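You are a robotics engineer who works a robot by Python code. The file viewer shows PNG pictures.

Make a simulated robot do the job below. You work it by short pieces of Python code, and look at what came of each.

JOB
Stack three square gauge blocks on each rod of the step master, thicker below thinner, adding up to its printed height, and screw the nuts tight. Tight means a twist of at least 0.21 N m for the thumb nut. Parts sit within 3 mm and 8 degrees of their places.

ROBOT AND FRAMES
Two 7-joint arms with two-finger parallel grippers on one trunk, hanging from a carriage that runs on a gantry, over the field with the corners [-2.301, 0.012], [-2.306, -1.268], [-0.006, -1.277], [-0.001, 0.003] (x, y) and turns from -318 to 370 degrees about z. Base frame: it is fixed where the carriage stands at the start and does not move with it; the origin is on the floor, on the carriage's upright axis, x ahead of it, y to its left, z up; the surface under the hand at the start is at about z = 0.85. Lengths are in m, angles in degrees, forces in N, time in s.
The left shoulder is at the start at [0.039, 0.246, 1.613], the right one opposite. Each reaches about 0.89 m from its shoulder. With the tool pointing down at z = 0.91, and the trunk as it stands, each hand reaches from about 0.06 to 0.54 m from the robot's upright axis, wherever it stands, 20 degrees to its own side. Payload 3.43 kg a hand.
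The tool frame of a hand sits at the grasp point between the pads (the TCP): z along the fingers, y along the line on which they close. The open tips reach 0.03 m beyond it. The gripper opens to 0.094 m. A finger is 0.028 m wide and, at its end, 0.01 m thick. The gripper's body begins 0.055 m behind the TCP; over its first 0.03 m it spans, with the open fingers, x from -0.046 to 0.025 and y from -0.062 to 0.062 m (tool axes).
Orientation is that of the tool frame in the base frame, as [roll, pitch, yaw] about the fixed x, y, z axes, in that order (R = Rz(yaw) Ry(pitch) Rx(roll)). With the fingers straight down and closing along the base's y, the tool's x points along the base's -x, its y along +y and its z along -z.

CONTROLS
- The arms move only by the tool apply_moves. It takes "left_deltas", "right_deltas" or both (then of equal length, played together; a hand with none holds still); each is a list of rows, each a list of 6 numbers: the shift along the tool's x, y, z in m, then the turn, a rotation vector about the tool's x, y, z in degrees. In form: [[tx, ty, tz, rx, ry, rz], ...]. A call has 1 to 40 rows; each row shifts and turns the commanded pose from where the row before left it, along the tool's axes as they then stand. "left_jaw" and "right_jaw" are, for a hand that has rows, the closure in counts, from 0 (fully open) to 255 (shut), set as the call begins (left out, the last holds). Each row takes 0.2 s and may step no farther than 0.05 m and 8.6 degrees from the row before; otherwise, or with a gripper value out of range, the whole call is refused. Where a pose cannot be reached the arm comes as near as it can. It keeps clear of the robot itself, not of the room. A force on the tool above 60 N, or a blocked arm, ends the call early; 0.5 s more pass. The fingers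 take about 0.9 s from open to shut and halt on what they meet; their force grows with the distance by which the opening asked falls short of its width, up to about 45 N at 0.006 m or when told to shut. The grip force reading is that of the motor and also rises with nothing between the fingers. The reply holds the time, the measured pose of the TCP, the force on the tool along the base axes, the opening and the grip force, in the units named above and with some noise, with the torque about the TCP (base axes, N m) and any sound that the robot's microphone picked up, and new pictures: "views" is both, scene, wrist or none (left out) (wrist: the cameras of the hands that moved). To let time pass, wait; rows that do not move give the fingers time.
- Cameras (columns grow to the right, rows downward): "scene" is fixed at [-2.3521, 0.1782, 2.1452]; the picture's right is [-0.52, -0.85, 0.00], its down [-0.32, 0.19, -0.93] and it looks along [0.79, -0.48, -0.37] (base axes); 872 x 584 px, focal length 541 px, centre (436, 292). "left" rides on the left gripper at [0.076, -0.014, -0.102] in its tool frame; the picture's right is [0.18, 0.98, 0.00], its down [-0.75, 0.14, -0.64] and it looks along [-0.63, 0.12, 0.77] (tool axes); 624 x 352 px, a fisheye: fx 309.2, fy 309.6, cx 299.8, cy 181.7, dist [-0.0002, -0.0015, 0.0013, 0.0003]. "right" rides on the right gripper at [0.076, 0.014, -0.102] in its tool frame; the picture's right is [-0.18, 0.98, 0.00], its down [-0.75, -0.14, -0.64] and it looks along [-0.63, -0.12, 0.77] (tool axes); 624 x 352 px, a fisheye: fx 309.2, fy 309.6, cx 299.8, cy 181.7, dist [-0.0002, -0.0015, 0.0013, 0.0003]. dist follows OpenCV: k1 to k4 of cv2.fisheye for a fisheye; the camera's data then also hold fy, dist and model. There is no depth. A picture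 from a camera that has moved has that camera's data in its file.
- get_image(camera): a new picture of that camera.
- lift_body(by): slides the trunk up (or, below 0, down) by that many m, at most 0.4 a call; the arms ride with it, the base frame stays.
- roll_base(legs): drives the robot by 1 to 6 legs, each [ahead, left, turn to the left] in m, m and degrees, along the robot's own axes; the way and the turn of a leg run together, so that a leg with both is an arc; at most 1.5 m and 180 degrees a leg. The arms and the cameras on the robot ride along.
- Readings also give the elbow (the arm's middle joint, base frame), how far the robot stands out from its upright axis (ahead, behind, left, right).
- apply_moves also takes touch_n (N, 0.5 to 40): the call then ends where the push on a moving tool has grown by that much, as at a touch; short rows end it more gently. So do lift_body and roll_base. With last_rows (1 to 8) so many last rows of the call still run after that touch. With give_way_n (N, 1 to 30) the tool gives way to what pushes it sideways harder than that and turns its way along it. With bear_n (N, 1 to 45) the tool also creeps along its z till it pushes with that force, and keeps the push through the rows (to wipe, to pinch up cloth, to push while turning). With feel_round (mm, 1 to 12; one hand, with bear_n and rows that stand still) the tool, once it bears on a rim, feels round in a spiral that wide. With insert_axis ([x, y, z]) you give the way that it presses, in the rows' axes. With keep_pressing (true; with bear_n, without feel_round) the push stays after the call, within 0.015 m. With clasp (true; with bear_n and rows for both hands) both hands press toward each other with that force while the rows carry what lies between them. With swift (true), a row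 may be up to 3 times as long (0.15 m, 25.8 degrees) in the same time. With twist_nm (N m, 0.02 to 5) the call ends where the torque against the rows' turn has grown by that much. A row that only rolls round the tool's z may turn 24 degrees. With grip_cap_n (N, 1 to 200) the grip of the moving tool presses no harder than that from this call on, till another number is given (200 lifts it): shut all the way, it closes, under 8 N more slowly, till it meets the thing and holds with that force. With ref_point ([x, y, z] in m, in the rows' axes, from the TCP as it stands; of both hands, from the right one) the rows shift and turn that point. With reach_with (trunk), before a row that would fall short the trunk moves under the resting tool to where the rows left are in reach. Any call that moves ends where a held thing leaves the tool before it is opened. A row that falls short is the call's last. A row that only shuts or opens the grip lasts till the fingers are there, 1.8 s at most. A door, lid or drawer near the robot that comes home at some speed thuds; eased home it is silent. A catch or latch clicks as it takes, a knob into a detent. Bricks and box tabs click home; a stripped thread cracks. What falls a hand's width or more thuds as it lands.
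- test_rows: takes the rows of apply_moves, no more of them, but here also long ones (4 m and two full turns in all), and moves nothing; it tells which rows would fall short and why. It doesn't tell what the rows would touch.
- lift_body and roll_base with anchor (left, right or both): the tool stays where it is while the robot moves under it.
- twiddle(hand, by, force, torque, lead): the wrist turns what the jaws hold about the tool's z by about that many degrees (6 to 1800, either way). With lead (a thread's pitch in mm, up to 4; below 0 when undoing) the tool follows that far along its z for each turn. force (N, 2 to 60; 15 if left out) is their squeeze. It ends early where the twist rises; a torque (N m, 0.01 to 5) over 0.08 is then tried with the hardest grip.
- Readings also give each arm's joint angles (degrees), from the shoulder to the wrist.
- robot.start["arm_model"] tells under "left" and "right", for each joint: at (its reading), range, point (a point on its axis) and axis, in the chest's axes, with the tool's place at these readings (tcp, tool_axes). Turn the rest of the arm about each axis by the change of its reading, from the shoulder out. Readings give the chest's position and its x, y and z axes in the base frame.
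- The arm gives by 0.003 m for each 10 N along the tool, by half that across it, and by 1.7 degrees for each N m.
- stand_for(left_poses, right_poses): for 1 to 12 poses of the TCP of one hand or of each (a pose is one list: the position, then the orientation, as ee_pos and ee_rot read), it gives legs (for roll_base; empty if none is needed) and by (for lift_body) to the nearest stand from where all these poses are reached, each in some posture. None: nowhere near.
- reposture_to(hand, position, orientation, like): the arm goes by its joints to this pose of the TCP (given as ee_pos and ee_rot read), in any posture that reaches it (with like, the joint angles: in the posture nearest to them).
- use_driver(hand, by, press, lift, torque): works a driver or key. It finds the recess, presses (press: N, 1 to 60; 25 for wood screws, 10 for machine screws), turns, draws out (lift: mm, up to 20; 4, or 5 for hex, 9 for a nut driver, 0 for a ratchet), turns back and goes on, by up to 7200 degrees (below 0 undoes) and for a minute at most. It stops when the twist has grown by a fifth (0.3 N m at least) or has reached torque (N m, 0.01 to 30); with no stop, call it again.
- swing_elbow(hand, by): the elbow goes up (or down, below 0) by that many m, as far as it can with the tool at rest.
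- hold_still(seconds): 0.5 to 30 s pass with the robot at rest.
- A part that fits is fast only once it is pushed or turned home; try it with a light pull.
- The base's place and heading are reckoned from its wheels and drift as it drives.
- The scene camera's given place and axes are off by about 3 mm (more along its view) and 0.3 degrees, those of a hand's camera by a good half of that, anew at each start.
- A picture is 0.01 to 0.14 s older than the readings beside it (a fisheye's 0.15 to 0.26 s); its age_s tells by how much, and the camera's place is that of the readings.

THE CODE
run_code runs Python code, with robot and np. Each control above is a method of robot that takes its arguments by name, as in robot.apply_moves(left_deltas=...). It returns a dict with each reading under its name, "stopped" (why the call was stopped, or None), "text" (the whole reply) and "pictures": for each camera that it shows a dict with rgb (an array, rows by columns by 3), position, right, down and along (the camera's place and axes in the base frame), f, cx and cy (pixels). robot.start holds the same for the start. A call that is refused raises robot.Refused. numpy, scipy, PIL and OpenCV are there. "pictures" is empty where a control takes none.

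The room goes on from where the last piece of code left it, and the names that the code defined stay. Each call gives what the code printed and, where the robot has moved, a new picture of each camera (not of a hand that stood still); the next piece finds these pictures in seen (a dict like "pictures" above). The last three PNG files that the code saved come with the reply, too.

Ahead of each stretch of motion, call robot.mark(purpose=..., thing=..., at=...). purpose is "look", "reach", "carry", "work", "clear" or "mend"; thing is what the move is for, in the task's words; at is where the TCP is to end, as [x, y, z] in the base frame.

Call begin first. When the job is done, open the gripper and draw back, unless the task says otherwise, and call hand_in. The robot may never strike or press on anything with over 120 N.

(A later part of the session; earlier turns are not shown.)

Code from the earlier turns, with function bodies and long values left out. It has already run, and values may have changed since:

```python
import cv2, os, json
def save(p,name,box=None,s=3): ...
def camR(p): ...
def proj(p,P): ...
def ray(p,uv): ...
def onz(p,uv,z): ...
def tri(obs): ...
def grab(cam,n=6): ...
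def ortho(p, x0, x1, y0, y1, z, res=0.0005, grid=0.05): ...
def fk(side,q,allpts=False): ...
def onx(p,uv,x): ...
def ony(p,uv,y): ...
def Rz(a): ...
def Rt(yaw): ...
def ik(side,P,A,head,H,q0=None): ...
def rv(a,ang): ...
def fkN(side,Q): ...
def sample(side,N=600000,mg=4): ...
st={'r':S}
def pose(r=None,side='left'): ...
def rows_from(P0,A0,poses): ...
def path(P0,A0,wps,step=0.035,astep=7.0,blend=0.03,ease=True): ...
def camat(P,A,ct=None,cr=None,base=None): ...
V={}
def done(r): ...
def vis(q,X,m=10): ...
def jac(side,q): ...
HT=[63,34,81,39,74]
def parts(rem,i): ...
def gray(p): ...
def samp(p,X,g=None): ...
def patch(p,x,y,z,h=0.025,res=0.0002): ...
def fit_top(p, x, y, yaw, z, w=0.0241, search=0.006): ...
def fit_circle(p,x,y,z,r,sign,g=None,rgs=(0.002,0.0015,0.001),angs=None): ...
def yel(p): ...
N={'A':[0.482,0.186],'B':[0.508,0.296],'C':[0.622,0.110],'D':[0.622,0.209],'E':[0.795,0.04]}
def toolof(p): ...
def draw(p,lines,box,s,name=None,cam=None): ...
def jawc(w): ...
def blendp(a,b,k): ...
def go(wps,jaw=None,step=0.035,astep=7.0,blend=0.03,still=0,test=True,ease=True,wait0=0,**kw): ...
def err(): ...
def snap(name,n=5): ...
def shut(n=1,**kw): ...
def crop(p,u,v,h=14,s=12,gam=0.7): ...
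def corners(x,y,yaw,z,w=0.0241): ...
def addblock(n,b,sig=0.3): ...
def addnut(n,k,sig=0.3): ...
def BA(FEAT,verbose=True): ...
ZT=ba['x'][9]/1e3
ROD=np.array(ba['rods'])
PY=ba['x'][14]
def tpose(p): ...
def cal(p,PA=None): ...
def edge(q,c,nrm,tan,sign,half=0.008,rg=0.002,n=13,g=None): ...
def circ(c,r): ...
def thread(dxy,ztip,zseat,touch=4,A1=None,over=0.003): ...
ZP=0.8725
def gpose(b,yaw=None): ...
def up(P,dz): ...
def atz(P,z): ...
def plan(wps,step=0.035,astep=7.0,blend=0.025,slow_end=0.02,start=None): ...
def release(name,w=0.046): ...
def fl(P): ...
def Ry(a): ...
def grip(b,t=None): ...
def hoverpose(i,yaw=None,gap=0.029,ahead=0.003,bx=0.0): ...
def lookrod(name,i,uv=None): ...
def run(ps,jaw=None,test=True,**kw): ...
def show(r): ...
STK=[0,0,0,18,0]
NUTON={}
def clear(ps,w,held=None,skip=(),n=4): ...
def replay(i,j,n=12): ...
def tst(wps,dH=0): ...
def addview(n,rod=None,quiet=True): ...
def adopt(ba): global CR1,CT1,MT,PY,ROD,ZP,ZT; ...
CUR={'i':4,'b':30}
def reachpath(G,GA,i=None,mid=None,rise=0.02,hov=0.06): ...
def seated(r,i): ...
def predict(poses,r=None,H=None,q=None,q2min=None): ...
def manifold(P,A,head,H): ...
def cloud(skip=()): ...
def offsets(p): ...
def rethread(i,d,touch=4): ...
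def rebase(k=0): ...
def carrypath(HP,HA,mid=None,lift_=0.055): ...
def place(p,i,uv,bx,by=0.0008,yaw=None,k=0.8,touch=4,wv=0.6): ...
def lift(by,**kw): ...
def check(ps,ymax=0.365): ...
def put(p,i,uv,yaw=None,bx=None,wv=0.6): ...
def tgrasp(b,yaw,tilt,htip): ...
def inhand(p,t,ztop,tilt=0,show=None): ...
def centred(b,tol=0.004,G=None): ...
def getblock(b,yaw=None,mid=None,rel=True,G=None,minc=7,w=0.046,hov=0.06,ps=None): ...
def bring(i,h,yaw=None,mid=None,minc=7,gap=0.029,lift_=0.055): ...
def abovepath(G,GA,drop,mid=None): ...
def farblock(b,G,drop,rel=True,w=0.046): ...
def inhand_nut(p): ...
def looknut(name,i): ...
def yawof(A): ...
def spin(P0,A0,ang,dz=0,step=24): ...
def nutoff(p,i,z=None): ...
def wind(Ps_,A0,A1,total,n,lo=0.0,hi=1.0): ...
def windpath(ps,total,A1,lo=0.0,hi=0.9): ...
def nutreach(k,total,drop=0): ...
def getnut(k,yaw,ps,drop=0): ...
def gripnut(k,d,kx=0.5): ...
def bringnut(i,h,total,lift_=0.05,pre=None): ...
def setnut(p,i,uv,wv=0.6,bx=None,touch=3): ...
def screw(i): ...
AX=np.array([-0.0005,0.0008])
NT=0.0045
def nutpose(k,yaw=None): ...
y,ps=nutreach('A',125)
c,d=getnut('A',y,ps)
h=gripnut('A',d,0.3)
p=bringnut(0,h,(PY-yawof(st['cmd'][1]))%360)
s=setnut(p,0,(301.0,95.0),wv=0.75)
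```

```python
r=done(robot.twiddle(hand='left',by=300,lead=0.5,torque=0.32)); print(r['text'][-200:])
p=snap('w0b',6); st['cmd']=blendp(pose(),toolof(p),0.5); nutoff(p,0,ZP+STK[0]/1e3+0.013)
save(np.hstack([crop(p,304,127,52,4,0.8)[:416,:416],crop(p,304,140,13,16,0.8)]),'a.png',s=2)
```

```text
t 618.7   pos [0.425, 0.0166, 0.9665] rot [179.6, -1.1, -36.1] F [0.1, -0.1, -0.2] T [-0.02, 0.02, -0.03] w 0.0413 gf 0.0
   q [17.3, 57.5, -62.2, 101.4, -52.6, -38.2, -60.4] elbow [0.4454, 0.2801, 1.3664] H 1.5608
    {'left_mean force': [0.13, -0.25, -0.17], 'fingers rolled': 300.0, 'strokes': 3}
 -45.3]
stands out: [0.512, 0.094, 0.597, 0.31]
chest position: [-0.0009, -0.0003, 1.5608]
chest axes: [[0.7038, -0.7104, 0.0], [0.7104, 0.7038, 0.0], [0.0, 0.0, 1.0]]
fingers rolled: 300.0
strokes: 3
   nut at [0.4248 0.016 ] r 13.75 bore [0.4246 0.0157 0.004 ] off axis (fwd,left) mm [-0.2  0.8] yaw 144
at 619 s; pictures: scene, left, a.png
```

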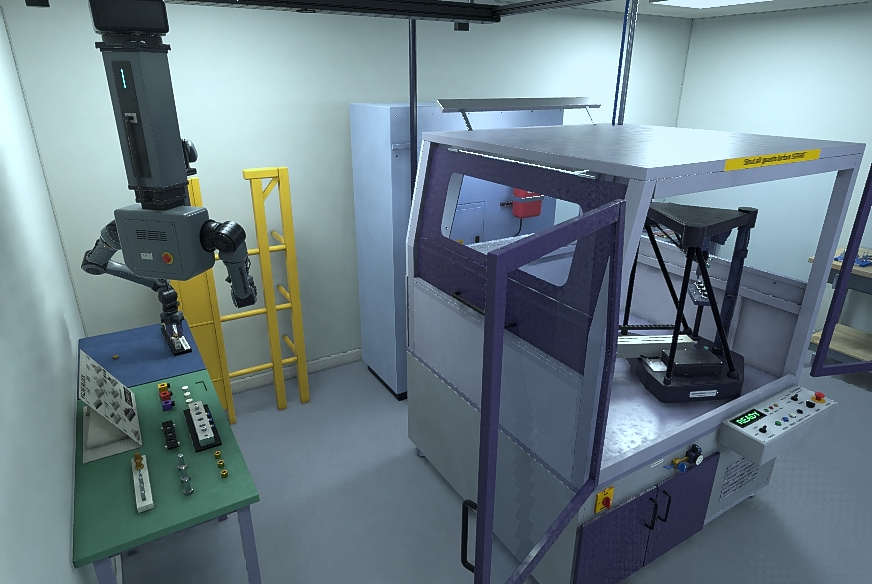

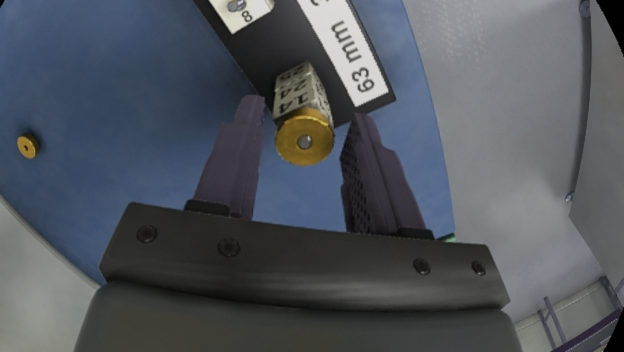

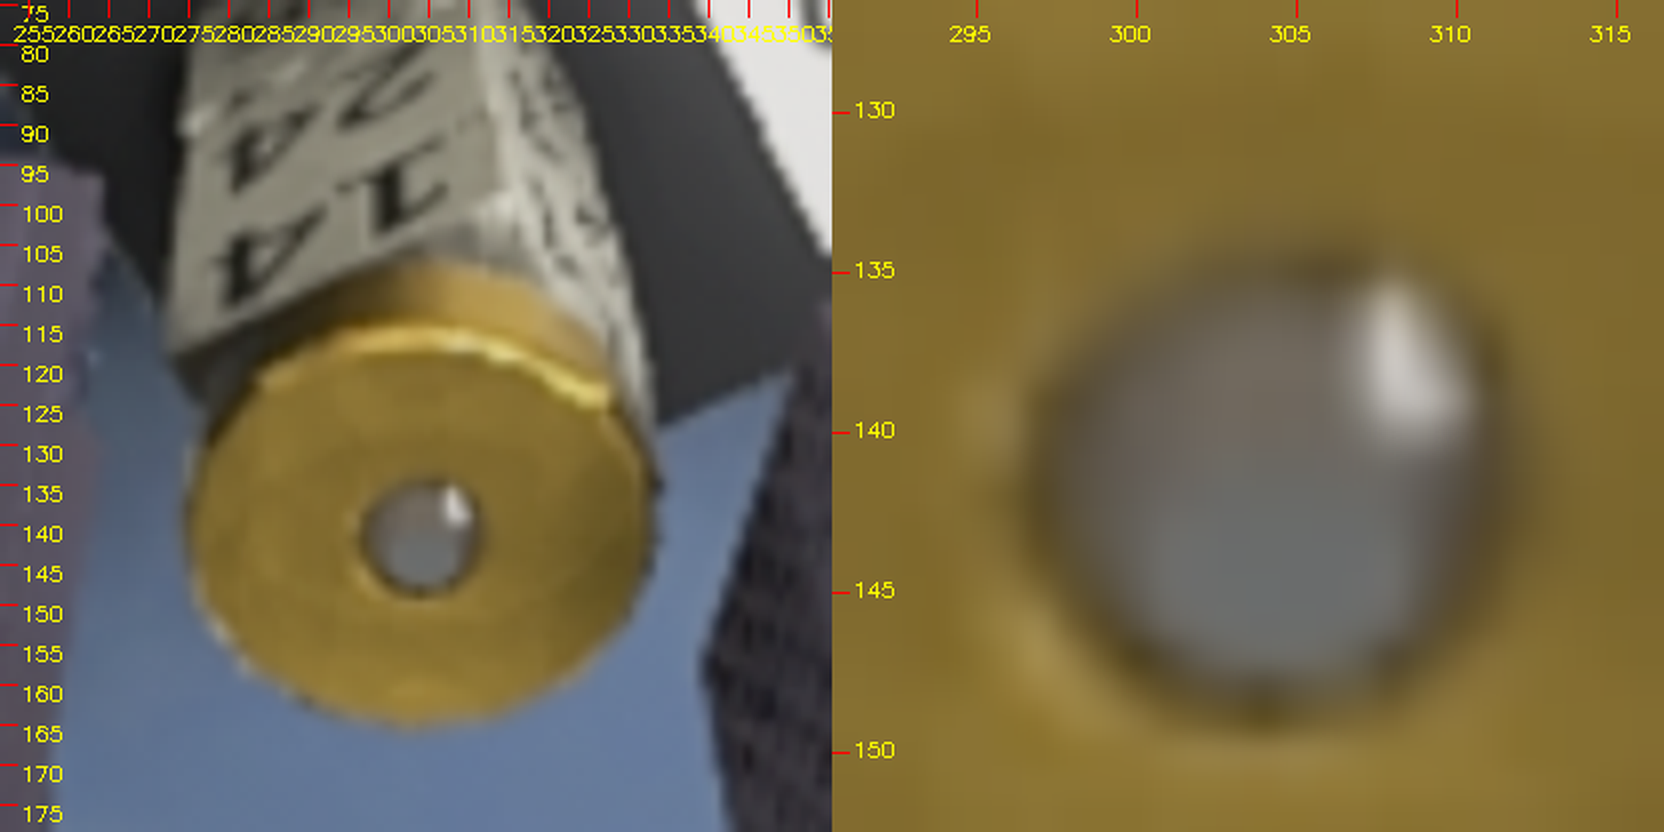

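```python
c,d=nutoff(p,0,ZP+STK[0]/1e3+0.013); y=yawof(st['cmd'][1]); T=np.r_[c[:2],0.9688]-Rz(y)@np.r_[AX,0]
r=run([(T,Rt(y))]*2); err(); r=shut(1)
def creep(deg,n=2,still=2):
    P0,A0=st['cmd']; ps=[(P0,A0@Rz(deg*k/n)) for k in range(1,n+1)]; ps+=[ps[-1]]*still
    r=robot.apply_moves(left_deltas=rows_from(P0,A0,ps)); st['r']=r; st['cmd']=ps[-1]
    print('   yaw',r['left_ee_rot'][2],'T',r['left_torque'],'F',r.get('left_mean force'),'w',r['left_grip_width'],r['stopped'],[k for k in r if 'sound' in k or 'hear' in k]); return r
for k in range(4):
    r=creep(1.0)
    if abs(r['left_torque'][2])>0.26: break
```

```text
nut at [0.4248 0.016 ] r 13.75 bore [0.4246 0.0157 0.004 ] off axis (fwd,left) mm [-0.2  0.8] yaw 144
t 619.4   pos [0.4244, 0.0163, 0.9686] rot [179.9, 0.0, -36.2] F [-0.4, 0.7, -0.3] T [0.0, 0.01, -0.01] w 0.0413 gf 0.0
   q [18.0, 57.1, -61.9, 101.3, -55.3, -38.0, -58.9] elbow [0.448, 0.2773, 1.3712] H 1.5608
   read-cmd [-0.5 -0.6 -0.2] [-0.08  0.06 -0.05] cam-cmd [-0.7 -0.6  1.7] [-0.1   0.2  -0.11]
t 620.1   pos [0.4254, 0.0164, 0.969] rot [179.9, 0.1, -36.2] F [-0.7, -0.4, -1.1] T [0.07, 0.0, -0.08] w 0.0267 gf 45.4
   q [18.0, 57.1, -61.9, 101.2, -55.2, -37.9, -59.0] elbow [0.4483, 0.2812, 1.3659] H 1.5608
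    {'left_mean force': [-0.36, -0.26, 0.0]}
   yaw -36.8 T [-0.19, 0.14, 0.28] F [-0.14, -0.15, 0.53] w 0.0267 None []
at 621 s; pictures: scene, left
```

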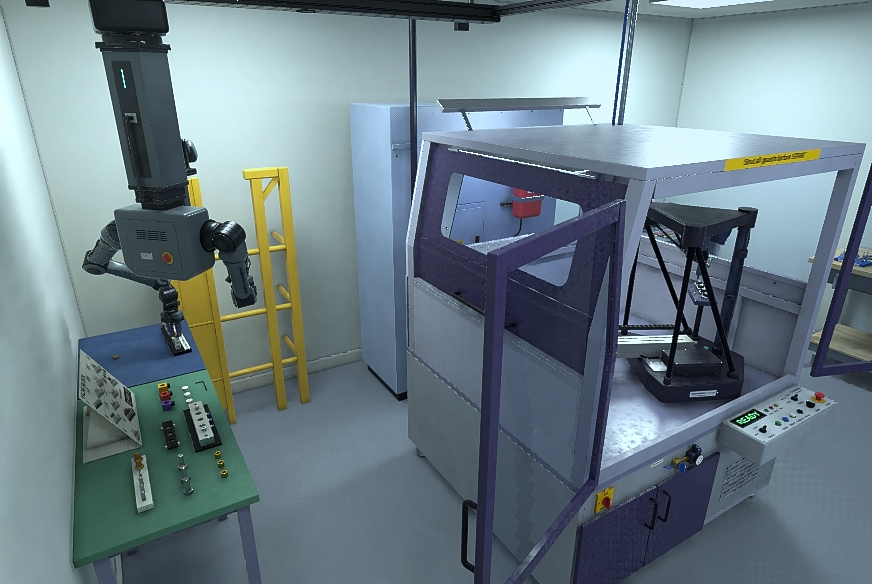

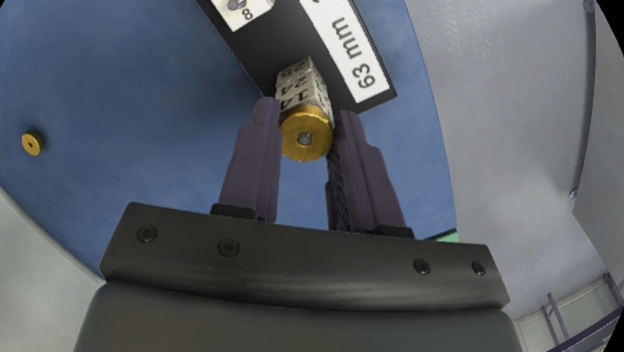

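```python
r=creep(0.25,1,2); assert r['left_torque'][2]>0.26
NUTON['A']=0; CUR.update(i=0)
release('thumb nut on the 63 mm rod',0.046)
y,ps=nutreach('B',95); c,d=getnut('B',y,ps); assert np.linalg.norm(d-AX)<0.005
h=gripnut('B',d,0.3); p=bringnut(1,h,(PY-yawof(st['cmd'][1]))%360)
```

```text
yaw -37.2 T [0.21, -0.18, 0.2] F [-0.22, 0.21, 0.11] w 0.0267 None []
Traceback (most recent call last):
  File "code89", line 2, in <module>
    r=creep(0.25,1,2); assert r['left_torque'][2]>0.26
                              ^^^^^^^^^^^^^^^^^^^^^^^^
AssertionError
at 622 s; pictures: scene
```

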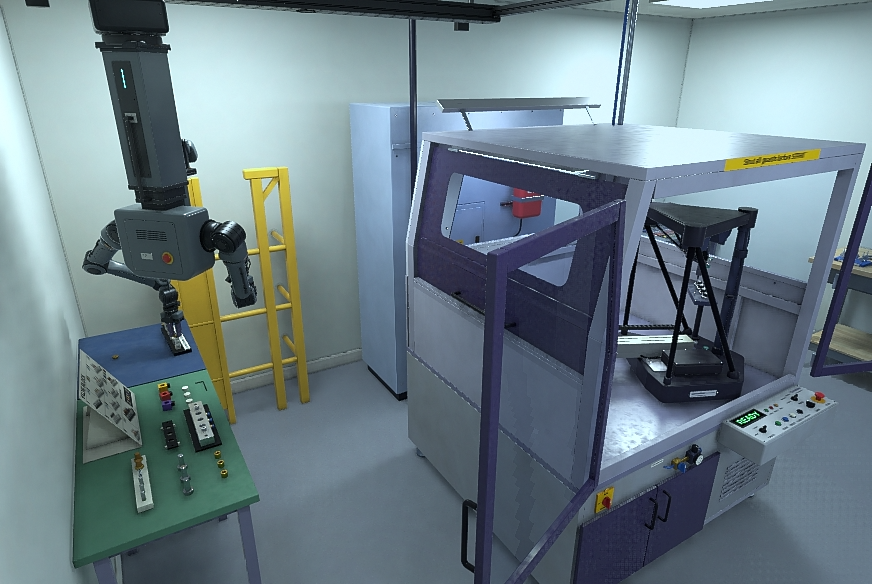

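```python
def torq(n=5):
    T=[]
    for k in range(n):
        r=robot.hold_still(seconds=0.5); T.append(r['left_torque']); st['r']=r
    T=np.array(T); print('   Tz',T[:,2],'mean %.3f'%T[:,2].mean(),'Txy',np.round(np.hypot(T[:,0],T[:,1]),2),'yaw',r['left_ee_rot'][2],'w',r['left_grip_width']); return T[:,2].mean()
torq(6)
```

```text
Tz [ 0.05  0.01  0.18 -0.12  0.2   0.04] mean 0.060 Txy [0.25 0.33 0.21 0.11 0.16 0.29] yaw -37.4 w 0.0267
at 625 s; pictures: scene
```

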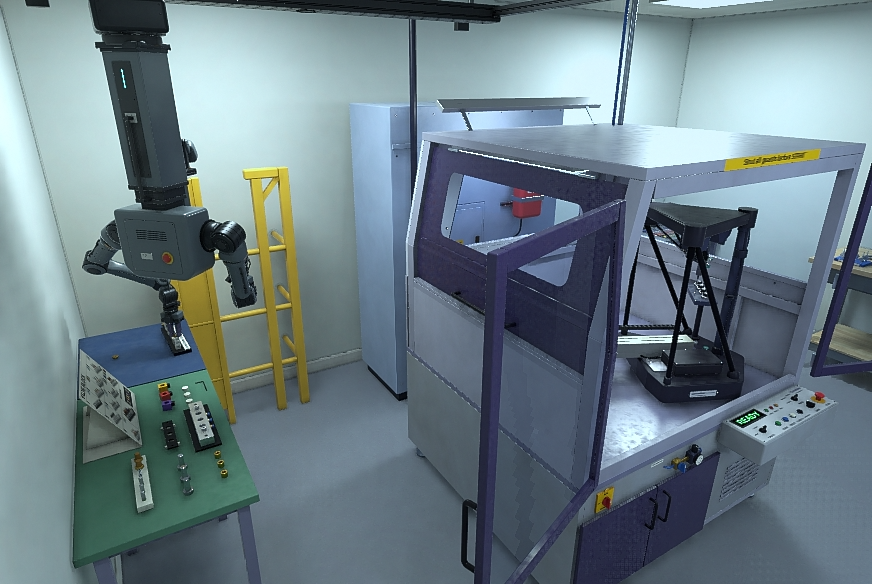

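```python
pa=snap('sA0',8)
def twist(deg,per,nm,**kw):
    P0,A0=st['cmd']; n=int(round(deg/per)); y0=st['r']['left_ee_rot'][2]; t0=st['r']['t']
    r=robot.apply_moves(left_deltas=[[0,0,0,0,0,per]]*n,twist_nm=nm,**kw); done(r)
    turned=(y0-r['left_ee_rot'][2]+180)%360-180; print('   turned %.1f of %.1f in %.1f s'%(turned,deg,r['t']-t0)); print('  ',r['stopped'])
    st['cmd']=(P0,A0@Rz(turned if r['stopped'] else deg)); return r
robot.mark(purpose='work',thing='thumb nut on the 63 mm rod',at=fl(st['cmd'][0]))
r=twist(24,1.0,0.45); print([l for l in r['text'].split('\n') if not l.startswith('right')])
```

```text
t 631.3   pos [0.4253, 0.0166, 0.9688] rot [180.0, 0.1, -60.9] F [-0.8, 1.3, 1.5] T [0.0, -0.02, 0.37] w 0.0259 gf 45.3
   q [21.2, 57.6, -66.3, 101.2, -54.3, -36.9, -82.2] elbow [0.4555, 0.2746, 1.3701] H 1.5608
   turned 23.5 of 24.0 in 6.5 s
   None
['t: 631.3', 'left_ee_pos: [0.4253, 0.0166, 0.9688]', 'left_ee_rot: [180.0, 0.1, -60.9]', 'left_wrist_force: [-0.8, 1.3, 1.5]', 'left_torque: [0.0, -0.02, 0.37]', 'left_grip_width: 0.0259', 'left_finger_force: 45.3', 'left_joint angles: [21.2, 57.6, -66.3, 101.2, -54.3, -36.9, -82.2]', 'left_elbow: [0.4555, 0.2746, 1.3701]', "left joints allow a turn about the tool's z of: [100.0, -360.0]", 'trunk travel left (down, up): [-0.713, 0.068]', 'robot x, y, heading: [-0.002, -0.0008, -45.3]', 'stands out: [0.512, 0.094, 0.596, 0.31]', 'chest position: [-0.0011, -0.0002, 1.5608]', 'chest axes: [[0.7038, -0.7104, -0.0003], [0.7104, 0.7038, -0.0001], [0.0003, -0.0001, 1.0]]']
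at 631 s; pictures: scene, left
```

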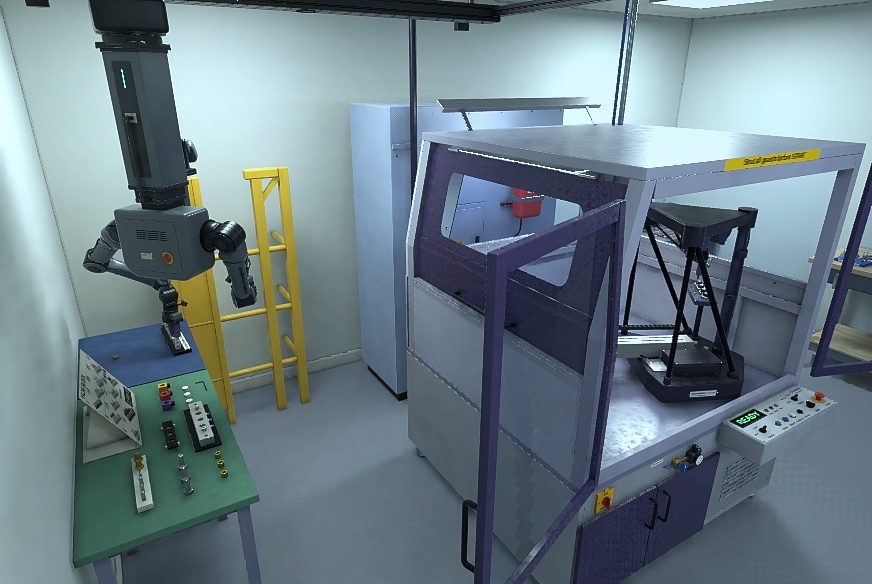

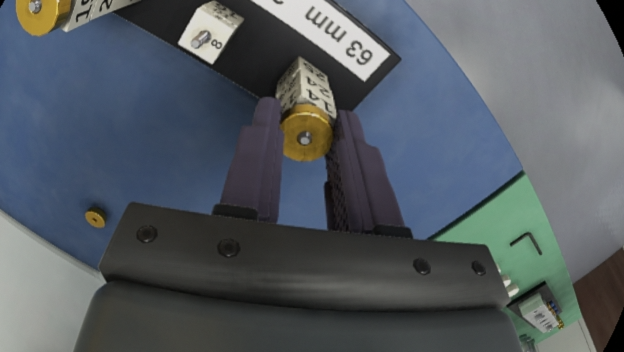

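```python
torq(3)
```

```text
Tz [0.27 0.14 0.11] mean 0.173 Txy [0.26 0.35 0.41] yaw -61.5 w 0.0259
at 633 s; pictures: scene
```

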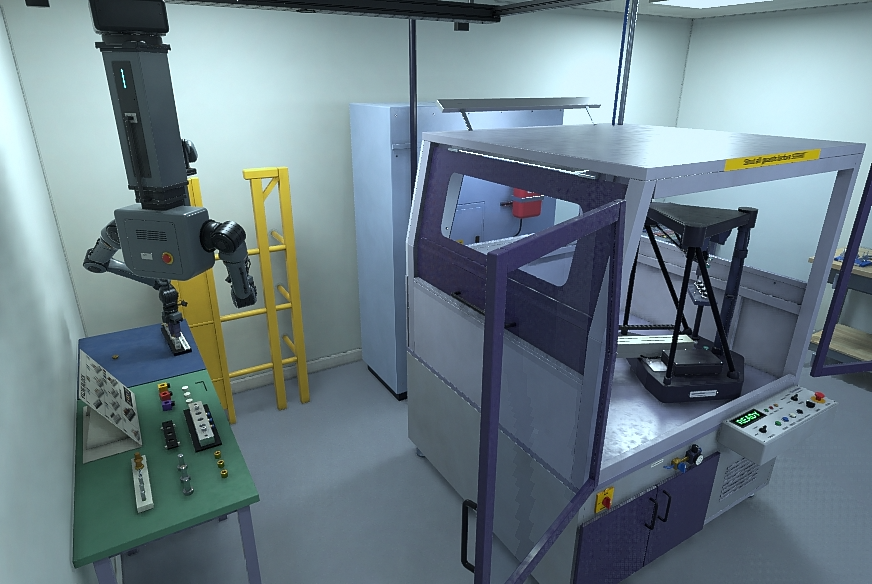

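```python
NUTON['A']=0; CUR.update(i=0)
release('thumb nut on the 63 mm rod',0.046); err()
y,ps=nutreach('B',110); c,d=getnut('B',y,ps); assert np.linalg.norm(d-AX)<0.005
h=gripnut('B',d,0.3); p=bringnut(1,h,(PY-yawof(st['cmd'][1]))%360)
```

```text
t 633.6   pos [0.4257, 0.016, 0.9696] rot [179.8, 0.1, -61.5] F [0.5, 0.1, -0.6] T [0.0, -0.02, -0.01] w 0.0456 gf 0.1
   q [21.4, 57.6, -66.3, 101.1, -54.5, -36.7, -82.6] elbow [0.4555, 0.2746, 1.3701] H 1.5608
    {'left_mean force': [-1.28, 0.33, 0.39]}
   read-cmd [ 0.8 -0.9  0.8] [-0.01  0.22 -0.1 ] cam-cmd [-0.2 -1.7  0.6] [ 0.05  0.32 -0.06]
   elbow ymax 0.371 end [0.423 0.359 1.416] q end [ -5.  69. -61.  73. -22.  -5.  -5.] err 0.0000 | every row is in reach
   clearance [(8.9, 'nut0', 'tip1', 1), (10.1, 'nutB', 'tip-1', 13), (11.7, 'stack0', 'tip1', 0), (16.1, 'rod0', 'tip1', 2)]
t 637.0   pos [0.511, 0.2949, 0.8858] rot [-179.7, -0.1, 48.7] F [-0.3, 0.6, -0.2] T [0.03, 0.0, 0.0] w 0.0495 gf 0.1
   q [-5.1, 69.5, -59.7, 73.6, -23.6, -5.6, -4.8] elbow [0.4204, 0.3601, 1.4147] H 1.5608
   read-cmd [ 1.5 -0.1  1.4] [0.27 0.16 0.1 ] cam-cmd [ 0.9 -1.6  0.5] [ 0.21  0.15 -0.07]
   nut at [0.5113 0.2957] r 13.83 bore [0.5111 0.2959 0.0042] off axis (fwd,left) mm [-1.55 -0.55] yaw -131
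t 638.1   pos [0.5104, 0.2956, 0.8864] rot [-179.6, -0.1, 48.6] F [-0.3, 0.9, 1.0] T [0.01, -0.01, 0.01] w 0.0264 gf 45.0
   q [-5.3, 69.6, -59.8, 73.6, -23.4, -5.5, -4.8] elbow [0.4235, 0.3589, 1.4179] H 1.5608
   hold {'b': 'nB', 't': 13.5, 'tilt': np.float64(0.04725934857787659), 'ztop': np.float64(-0.021949363005109968), 'zbot': np.float64(-0.03564936300511001), 'yaw': np.float64(-131.4207907354188)}
   nut rim [-0.08  1.25 13.29] bore [-0.6   0.83  4.1 ]
   elbow ymax 0.373 end [0.42  0.288 1.343] q end [  7.  52. -34.  93. -67. -39. 148.] err 0.0000 | every row is in reach
   clearance [(29.0, 'rod1', 'held', 16), (34.7, 'nut2', 'held', 16), (34.9, 'stack2', 'held', 15), (40.1, 'nut0', 'tip-1', 15)]
t 642.6   pos [0.4954, 0.0199, 0.9866] rot [179.8, -0.2, -176.8] F [-0.9, -0.6, -1.4] T [0.0, -0.01, -0.02] w 0.0264 gf 45.3
   q [7.4, 51.9, -34.4, 93.2, -67.5, -38.9, 148.2] elbow [0.4214, 0.2857, 1.3386] H 1.5608
    {'left_mean force': [-0.03, -0.32, -0.49]}
   read-cmd [ 0.1 -1.4 -0.1] [ 0.19  0.16 -0.26] cam-cmd [-1.5 -2.3 -0.2] [ 0.3   0.03 -0.12]
   nut rim [-0.76  0.89 13.63] bore [-0.45  0.55  3.42]
   expect tip at [306.6  96.4]
at 643 s; pictures: scene, left, a.png
```

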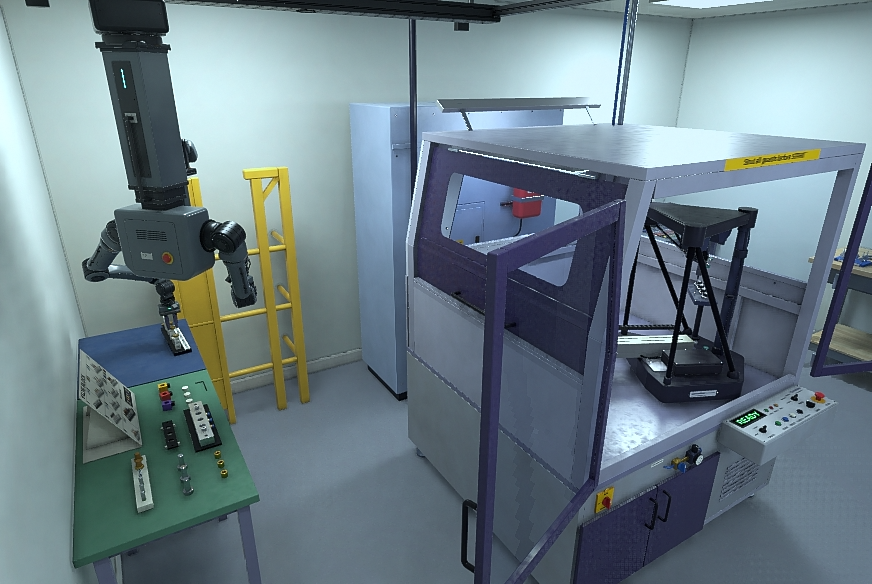

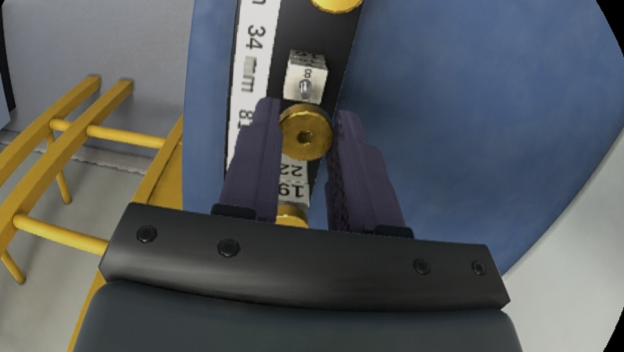

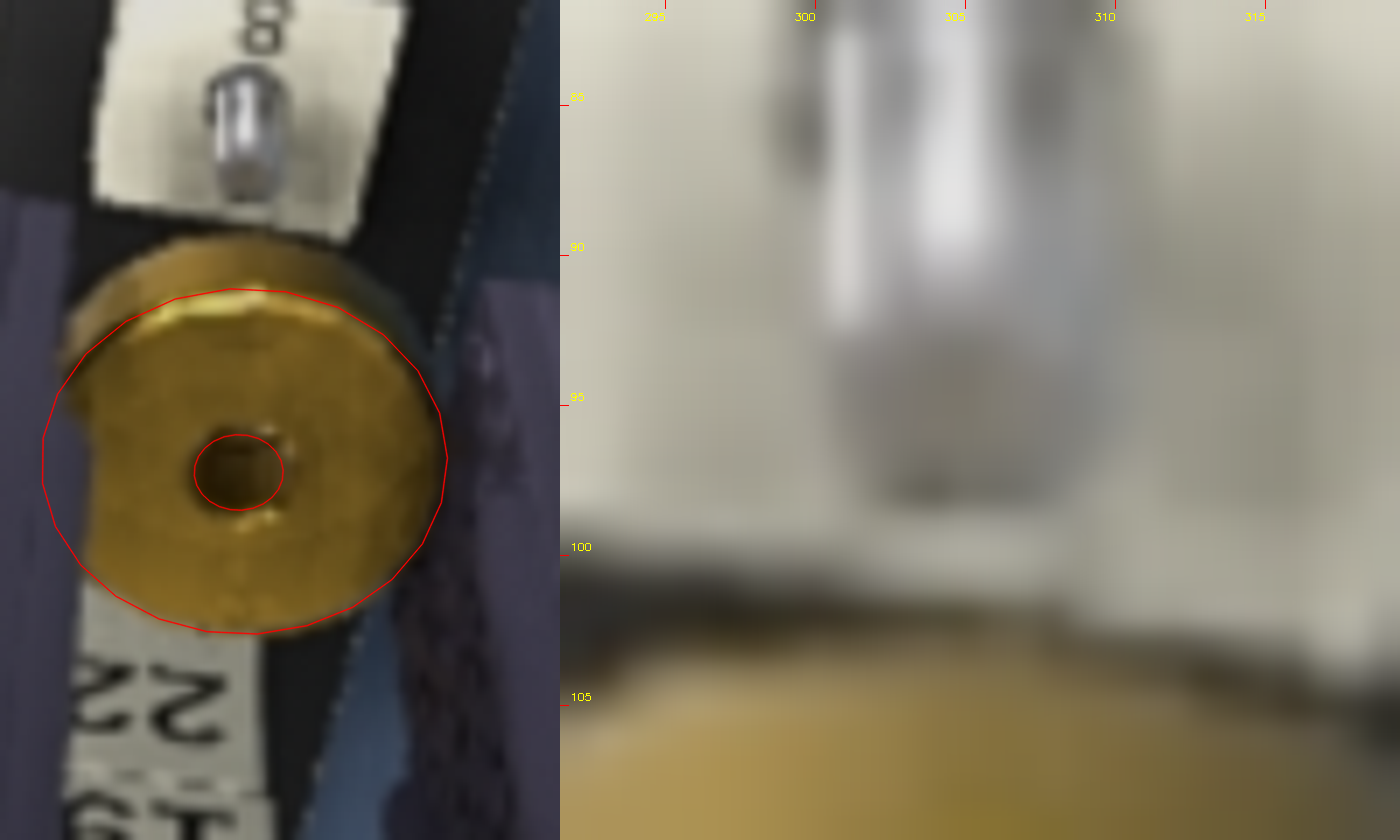

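```python
T=atz(ROD[1],ZP+0.034+0.003+0.03); c0=st['cmd']; st['cmd']=(T,Rt(0)); cl=clear(spin(T,Rt(0),360,step=15),0.042,skip=('r1','B')); st['cmd']=c0; assert cl>5
def screw(i):
    robot.mark(purpose='work',thing='thumb nut on the %d mm rod'%HT[i],at=fl(up(st['cmd'][0],-0.0045))); tot=0
    for by in(1800,850):
        r=done(robot.twiddle(hand='left',by=by,lead=1.0,torque=0.32)); tot+=r['fingers rolled']
        if r['stopped']: break
    print('   rolled in all',tot); p=snap('w%d'%i,6); st['cmd']=blendp(pose(),toolof(p),0.5); nutoff(p,i,ZP+STK[i]/1e3+0.013)
    save(np.hstack([crop(p,304,127,52,4,0.8)[:416,:416],crop(p,304,140,13,16,0.8)]),'a.png',s=2); return r
s=setnut(p,1,(305.2,95.0),wv=0.9,bx=-0.0003); assert 10<s<15
r=screw(1)
```

```text
clearance [(11.9, 'nut2', 'car-1', 16), (12.4, 'nut0', 'fing-1', 6), (14.3, 'stack0', 'fing-1', 6), (14.3, 'stack2', 'fing1', 6)]
   rod diff [-0.7 -1.   0. ]
   lean [-0.24 -0.09 -0.  ]
   shift seen [-3.24  0.46] reckoned [-3.24 -0.35]
t 646.7 STOP stopped in row 16 (left hand): the force on the tool changed by as much as was asked; the comma pos [0.4922, 0.0209, 0.9465] rot [179.8, -0.2, -176.8] F [0.2, 0.0, 0.1] T [-0.08, 0.02, 0.01] w 0.0264 gf 44.8
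   q [6.9, 48.7, -36.8, 86.4, -59.8, -39.1, 140.4] elbow [0.4098, 0.2802, 1.3279] H 1.5608
   read-cmd [ 0.1 -0.7  0. ] [ 0.19  0.16 -0.26] cam-cmd [-1.2 -0.9 -0.9] [ 0.26  0.05 -0.27]
   sunk over the tip by 11.2 mm
t 708.4   pos [0.4914, 0.0214, 0.9436] rot [-179.4, 0.7, -127.1] F [-0.3, 0.6, 0.0] T [-0.02, 0.0, 0.01] w 0.042 gf 0.0
   q [38.0, 57.1, -86.5, 88.8, -45.9, -25.5, -151.2] elbow [0.4842, 0.2379, 1.3972] H 1.5609
    {'left_mean force': [0.19, -0.34, -0.03], 'fingers rolled': 1210.0, 'strokes': 7}
t 768.9 STOP the twist at the wrist rose to the torque asked for pos [0.4911, 0.0198, 0.9388] rot [-179.0, 0.3, -74.1] F [-0.3, 0.3, -0.1] T [-0.02, 0.0, -0.02] w 0.042 gf 0.0
   q [29.0, 56.0, -73.5, 87.4, -49.3, -28.6, -102.8] elbow [0.4668, 0.2495, 1.3769] H 1.5609
    {'left_mean force': [-0.05, -0.12, 0.05], 'fingers rolled': 666.0, 'strokes': 6}
   rolled in all 1876.0
   nut at [0.4916 0.0189] r 13.58 bore [0.4913 0.019  0.0039] off axis (fwd,left) mm [-0.97  0.59] yaw 106
at 769 s; pictures: scene, left, a.png
```

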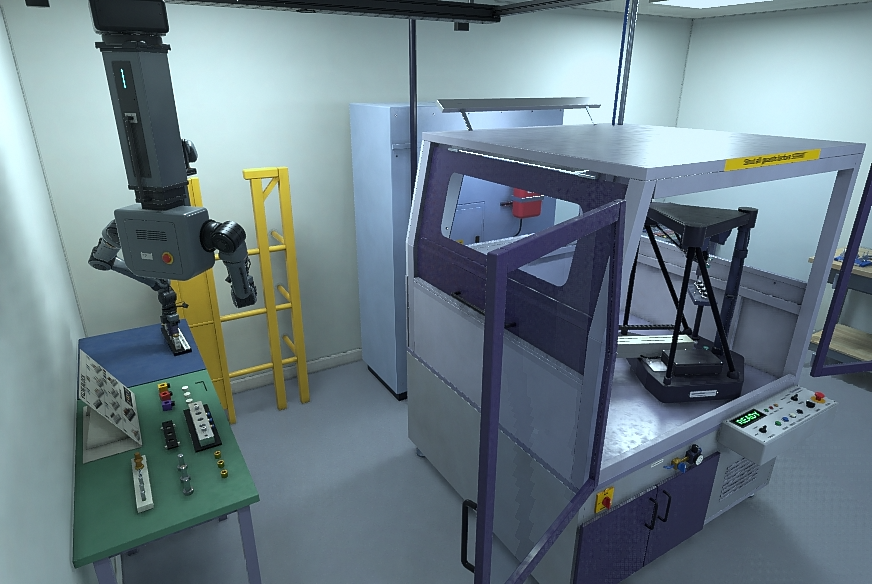

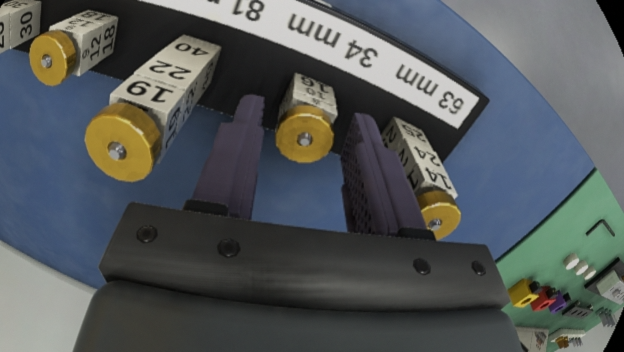

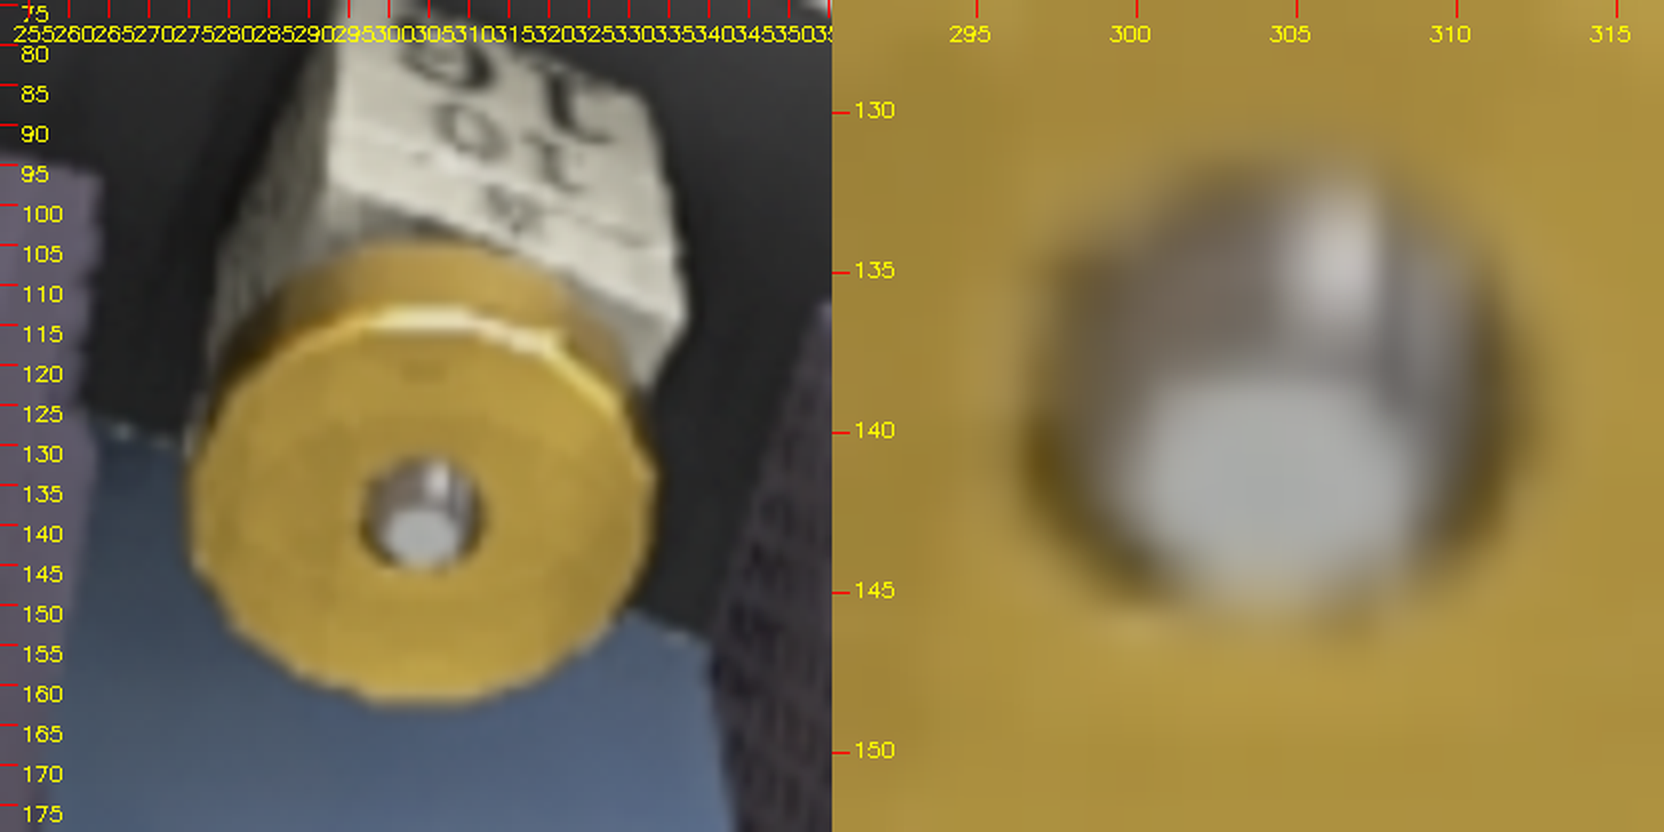

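```python
NUTON['B']=1; CUR.update(i=1)
import inspect
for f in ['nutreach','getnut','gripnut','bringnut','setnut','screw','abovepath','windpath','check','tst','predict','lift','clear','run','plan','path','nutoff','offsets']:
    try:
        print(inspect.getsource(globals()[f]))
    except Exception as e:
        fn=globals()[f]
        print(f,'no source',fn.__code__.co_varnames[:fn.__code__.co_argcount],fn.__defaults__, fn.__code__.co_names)
print(N,NUTON,CUR,st.keys(),list(V.keys()))
```

```text
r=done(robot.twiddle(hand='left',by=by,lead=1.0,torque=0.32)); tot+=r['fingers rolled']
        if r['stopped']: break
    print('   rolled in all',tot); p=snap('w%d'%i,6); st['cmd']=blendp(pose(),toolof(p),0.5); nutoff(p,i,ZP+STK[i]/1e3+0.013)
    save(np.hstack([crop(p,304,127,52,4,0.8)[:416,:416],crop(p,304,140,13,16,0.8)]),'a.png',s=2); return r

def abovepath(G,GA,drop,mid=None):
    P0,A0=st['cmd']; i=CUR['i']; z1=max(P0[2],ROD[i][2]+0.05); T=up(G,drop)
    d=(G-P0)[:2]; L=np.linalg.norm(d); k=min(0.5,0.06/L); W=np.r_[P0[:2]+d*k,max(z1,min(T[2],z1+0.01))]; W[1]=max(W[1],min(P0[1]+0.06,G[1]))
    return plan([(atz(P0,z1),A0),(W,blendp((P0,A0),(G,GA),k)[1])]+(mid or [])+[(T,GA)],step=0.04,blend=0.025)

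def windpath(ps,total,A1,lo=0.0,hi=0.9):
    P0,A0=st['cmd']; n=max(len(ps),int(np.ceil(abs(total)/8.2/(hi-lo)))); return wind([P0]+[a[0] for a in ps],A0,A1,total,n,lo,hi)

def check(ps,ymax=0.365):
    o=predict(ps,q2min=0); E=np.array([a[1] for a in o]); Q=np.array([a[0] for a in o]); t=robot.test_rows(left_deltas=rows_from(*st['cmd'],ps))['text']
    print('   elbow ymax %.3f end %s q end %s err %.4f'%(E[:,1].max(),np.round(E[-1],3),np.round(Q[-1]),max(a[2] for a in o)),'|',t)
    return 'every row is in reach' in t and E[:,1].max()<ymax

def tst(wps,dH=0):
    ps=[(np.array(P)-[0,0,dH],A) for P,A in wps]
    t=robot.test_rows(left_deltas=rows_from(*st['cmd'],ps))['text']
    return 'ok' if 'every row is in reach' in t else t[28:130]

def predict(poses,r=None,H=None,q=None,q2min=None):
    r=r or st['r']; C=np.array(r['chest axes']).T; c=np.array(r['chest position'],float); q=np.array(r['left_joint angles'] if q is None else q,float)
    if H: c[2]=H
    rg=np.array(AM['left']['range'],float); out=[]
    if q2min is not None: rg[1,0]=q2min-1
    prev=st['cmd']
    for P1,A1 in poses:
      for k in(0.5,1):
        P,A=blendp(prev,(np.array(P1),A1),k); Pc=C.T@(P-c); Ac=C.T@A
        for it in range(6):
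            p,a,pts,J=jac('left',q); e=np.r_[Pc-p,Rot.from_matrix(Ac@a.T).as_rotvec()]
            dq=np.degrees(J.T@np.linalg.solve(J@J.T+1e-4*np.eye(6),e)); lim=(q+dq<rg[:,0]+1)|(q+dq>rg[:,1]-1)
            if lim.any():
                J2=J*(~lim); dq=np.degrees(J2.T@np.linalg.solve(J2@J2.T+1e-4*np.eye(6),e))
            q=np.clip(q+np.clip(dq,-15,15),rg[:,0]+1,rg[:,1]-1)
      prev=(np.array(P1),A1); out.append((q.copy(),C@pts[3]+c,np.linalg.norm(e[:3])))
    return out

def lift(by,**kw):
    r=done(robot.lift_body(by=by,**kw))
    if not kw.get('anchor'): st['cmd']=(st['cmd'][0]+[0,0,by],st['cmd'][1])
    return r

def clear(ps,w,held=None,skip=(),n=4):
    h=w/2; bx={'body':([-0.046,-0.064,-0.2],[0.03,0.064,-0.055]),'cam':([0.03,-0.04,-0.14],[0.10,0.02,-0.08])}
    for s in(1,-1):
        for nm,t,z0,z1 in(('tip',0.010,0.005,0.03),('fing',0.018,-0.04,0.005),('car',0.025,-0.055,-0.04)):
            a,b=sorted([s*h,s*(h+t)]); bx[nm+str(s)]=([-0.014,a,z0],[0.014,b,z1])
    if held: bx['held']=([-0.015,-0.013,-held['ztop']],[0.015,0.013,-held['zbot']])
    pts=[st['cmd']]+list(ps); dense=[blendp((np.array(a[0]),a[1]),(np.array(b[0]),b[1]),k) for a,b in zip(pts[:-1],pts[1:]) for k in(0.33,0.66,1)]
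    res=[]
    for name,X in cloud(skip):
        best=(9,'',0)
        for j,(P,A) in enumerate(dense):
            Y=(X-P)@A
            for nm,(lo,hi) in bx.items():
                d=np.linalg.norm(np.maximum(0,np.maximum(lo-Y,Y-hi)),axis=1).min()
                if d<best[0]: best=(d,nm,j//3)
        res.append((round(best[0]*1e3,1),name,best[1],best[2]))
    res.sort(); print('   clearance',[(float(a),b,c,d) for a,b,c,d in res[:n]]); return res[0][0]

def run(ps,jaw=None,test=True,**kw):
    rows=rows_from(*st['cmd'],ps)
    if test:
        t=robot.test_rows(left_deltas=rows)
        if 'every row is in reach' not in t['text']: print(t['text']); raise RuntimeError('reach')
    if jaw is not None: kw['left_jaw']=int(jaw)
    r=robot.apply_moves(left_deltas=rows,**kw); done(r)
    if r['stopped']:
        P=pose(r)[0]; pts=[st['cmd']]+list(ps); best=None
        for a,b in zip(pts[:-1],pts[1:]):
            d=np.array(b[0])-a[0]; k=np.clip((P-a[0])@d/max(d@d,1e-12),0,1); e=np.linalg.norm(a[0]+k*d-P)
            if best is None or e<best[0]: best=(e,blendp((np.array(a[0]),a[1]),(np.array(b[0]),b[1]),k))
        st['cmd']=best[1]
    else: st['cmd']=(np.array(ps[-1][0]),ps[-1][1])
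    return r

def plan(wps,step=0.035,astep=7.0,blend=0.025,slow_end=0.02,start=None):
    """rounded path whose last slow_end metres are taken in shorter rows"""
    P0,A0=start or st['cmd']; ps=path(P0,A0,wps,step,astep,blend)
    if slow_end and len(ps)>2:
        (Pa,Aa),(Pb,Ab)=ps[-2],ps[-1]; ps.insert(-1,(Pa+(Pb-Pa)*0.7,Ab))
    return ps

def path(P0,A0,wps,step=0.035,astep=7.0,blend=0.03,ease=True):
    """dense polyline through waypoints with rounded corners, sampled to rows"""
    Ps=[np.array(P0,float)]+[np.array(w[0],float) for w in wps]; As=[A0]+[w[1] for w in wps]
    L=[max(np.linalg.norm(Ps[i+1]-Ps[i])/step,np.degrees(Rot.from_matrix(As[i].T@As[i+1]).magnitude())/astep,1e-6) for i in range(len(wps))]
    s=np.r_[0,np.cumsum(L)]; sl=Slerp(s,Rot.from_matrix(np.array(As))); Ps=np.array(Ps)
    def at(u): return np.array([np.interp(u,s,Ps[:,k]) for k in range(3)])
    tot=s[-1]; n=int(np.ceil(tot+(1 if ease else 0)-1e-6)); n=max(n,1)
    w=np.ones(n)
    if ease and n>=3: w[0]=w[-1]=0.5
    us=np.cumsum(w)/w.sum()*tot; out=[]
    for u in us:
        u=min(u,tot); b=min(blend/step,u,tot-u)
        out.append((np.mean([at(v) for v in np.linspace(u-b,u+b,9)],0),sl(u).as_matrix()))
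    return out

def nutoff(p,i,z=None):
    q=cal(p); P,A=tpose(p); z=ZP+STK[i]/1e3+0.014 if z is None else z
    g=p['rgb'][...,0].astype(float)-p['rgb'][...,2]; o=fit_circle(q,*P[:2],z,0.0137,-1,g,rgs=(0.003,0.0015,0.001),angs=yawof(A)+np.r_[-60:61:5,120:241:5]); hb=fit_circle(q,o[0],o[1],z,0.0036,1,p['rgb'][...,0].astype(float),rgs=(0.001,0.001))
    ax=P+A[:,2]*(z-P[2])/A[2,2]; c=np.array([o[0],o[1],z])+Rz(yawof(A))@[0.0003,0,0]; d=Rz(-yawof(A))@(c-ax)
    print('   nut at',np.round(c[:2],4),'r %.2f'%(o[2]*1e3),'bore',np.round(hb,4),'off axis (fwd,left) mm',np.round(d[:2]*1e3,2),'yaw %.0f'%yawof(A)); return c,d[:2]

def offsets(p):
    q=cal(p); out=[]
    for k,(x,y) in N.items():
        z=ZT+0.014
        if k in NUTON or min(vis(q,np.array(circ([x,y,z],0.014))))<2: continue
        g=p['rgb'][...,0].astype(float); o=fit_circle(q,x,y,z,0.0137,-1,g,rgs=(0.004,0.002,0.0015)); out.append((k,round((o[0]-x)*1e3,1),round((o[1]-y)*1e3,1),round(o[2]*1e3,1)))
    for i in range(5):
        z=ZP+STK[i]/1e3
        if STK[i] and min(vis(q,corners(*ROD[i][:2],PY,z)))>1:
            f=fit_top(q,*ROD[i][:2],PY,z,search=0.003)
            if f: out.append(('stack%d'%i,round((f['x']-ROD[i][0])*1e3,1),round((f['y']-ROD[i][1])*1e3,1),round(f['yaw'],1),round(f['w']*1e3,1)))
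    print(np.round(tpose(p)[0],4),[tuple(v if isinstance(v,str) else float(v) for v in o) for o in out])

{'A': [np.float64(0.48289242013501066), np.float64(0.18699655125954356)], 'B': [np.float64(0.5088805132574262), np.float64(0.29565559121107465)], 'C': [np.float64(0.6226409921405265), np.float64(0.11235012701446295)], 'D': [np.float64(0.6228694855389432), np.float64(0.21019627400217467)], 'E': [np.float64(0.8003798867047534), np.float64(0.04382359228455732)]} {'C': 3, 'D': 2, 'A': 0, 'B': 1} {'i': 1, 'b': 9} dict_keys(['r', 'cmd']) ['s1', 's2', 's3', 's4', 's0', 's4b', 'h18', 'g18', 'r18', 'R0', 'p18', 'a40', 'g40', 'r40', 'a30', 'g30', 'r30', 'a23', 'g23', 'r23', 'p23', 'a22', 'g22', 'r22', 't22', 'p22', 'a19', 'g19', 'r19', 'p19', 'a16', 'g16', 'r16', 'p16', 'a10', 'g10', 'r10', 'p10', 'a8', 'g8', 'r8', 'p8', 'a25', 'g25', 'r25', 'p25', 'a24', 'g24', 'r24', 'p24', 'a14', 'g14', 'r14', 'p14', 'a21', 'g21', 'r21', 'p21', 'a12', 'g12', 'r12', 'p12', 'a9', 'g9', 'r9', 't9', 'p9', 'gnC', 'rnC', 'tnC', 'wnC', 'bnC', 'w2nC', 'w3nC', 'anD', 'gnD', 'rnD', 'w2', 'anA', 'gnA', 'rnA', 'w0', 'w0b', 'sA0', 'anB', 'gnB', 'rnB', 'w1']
at 769 s; pictures: none, as the robot has not moved
```

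```python
x,y=N['E']; z=ZT+0.014; tiles=[]
for k,p in V.items():
    try:
        q=cal(p)
        m=min(vis(q,np.array(circ([x,y,z],0.014))))
    except Exception as e:
        continue
    if m<2: continue
    P=tpose(p)[0]; dist=np.linalg.norm(np.array(q['position'])-[x,y,z])
    print(k,round(float(m),1),np.round(P,3),round(dist,3))
```

```text
s1 28.0 [0.224 0.216 1.001] 0.688
h18 20.0 [0.662 0.309 0.922] 0.368
r30 58.0 [0.7   0.033 1.038] 0.329
r23 56.0 [0.697 0.034 1.027] 0.321
a14 13.0 [0.738 0.162 1.007] 0.292
g14 13.0 [0.739 0.163 0.885] 0.201
r21 63.0 [0.692 0.033 1.023] 0.319
p21 44.0 [0.689 0.032 0.963] 0.278
r12 32.0 [0.621 0.029 0.984] 0.344
w3nC 14.0 [0.628 0.029 0.943] 0.244
anD 24.0 [0.622 0.211 0.884] 0.299
gnD 26.0 [0.625 0.21  0.884] 0.297
w2 34.0 [0.56  0.025 0.985] 0.332
at 769 s; pictures: none, as the robot has not moved
```

```python
tiles=[]
for k in ['a14','g14','p21','r21','w3nC','w2','gnD','r30']:
    p=V[k]; q=cal(p); g=p['rgb'][...,0].astype(float)-p['rgb'][...,2]
    uv=proj(q,np.array([[x,y,ZT+0.007]]))[0]
    o=fit_circle(q,x,y,ZT+0.0135,0.0137,-1,g,rgs=(0.004,0.002,0.0015))
    print(k,np.round(uv),np.round(o,4), np.round(q['position'],3))
    im=crop(p,uv[0],uv[1],26,6,0.8); u0,v0=int(uv[0])-26,int(uv[1])-26
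    for zz in (ZT,ZT+0.0135):
        c=proj(q,np.array(circ([x,y,zz],0.014)))
        for a in c: cv2.circle(im,(int((a[0]-u0+0.5)*6),int((a[1]-v0+0.5)*6)),1,(0,255,0),-1)
    tiles.append(im)
save(np.vstack([np.hstack(tiles[:4]),np.hstack(tiles[4:])]),'a.png',s=1)
```

```text
a14 [156.  76.] [0.805  0.0417 0.0138] [0.667 0.131 1.109]
g14 [ 83. 153.] [0.8036 0.0421 0.0139] [0.667 0.131 0.987]
p21 [289. 158.] [0.7988 0.0437 0.0153] [0.594 0.012 1.047]
r21 [293. 113.] [0.799  0.0445 0.0137] [0.597 0.013 1.108]
w3nC [69. 31.] [0.8021 0.041  0.0138] [ 0.662 -0.04   1.046]
w2 [49. 72.] [0.8025 0.0417 0.0139] [ 0.574 -0.051  1.088]
gnD [581. 204.] [0.8035 0.0435 0.0137] [0.662 0.277 0.986]
r30 [287. 138.] [0.7991 0.0438 0.0149] [0.625 0.013 1.14 ]
at 769 s; pictures: a.png
```

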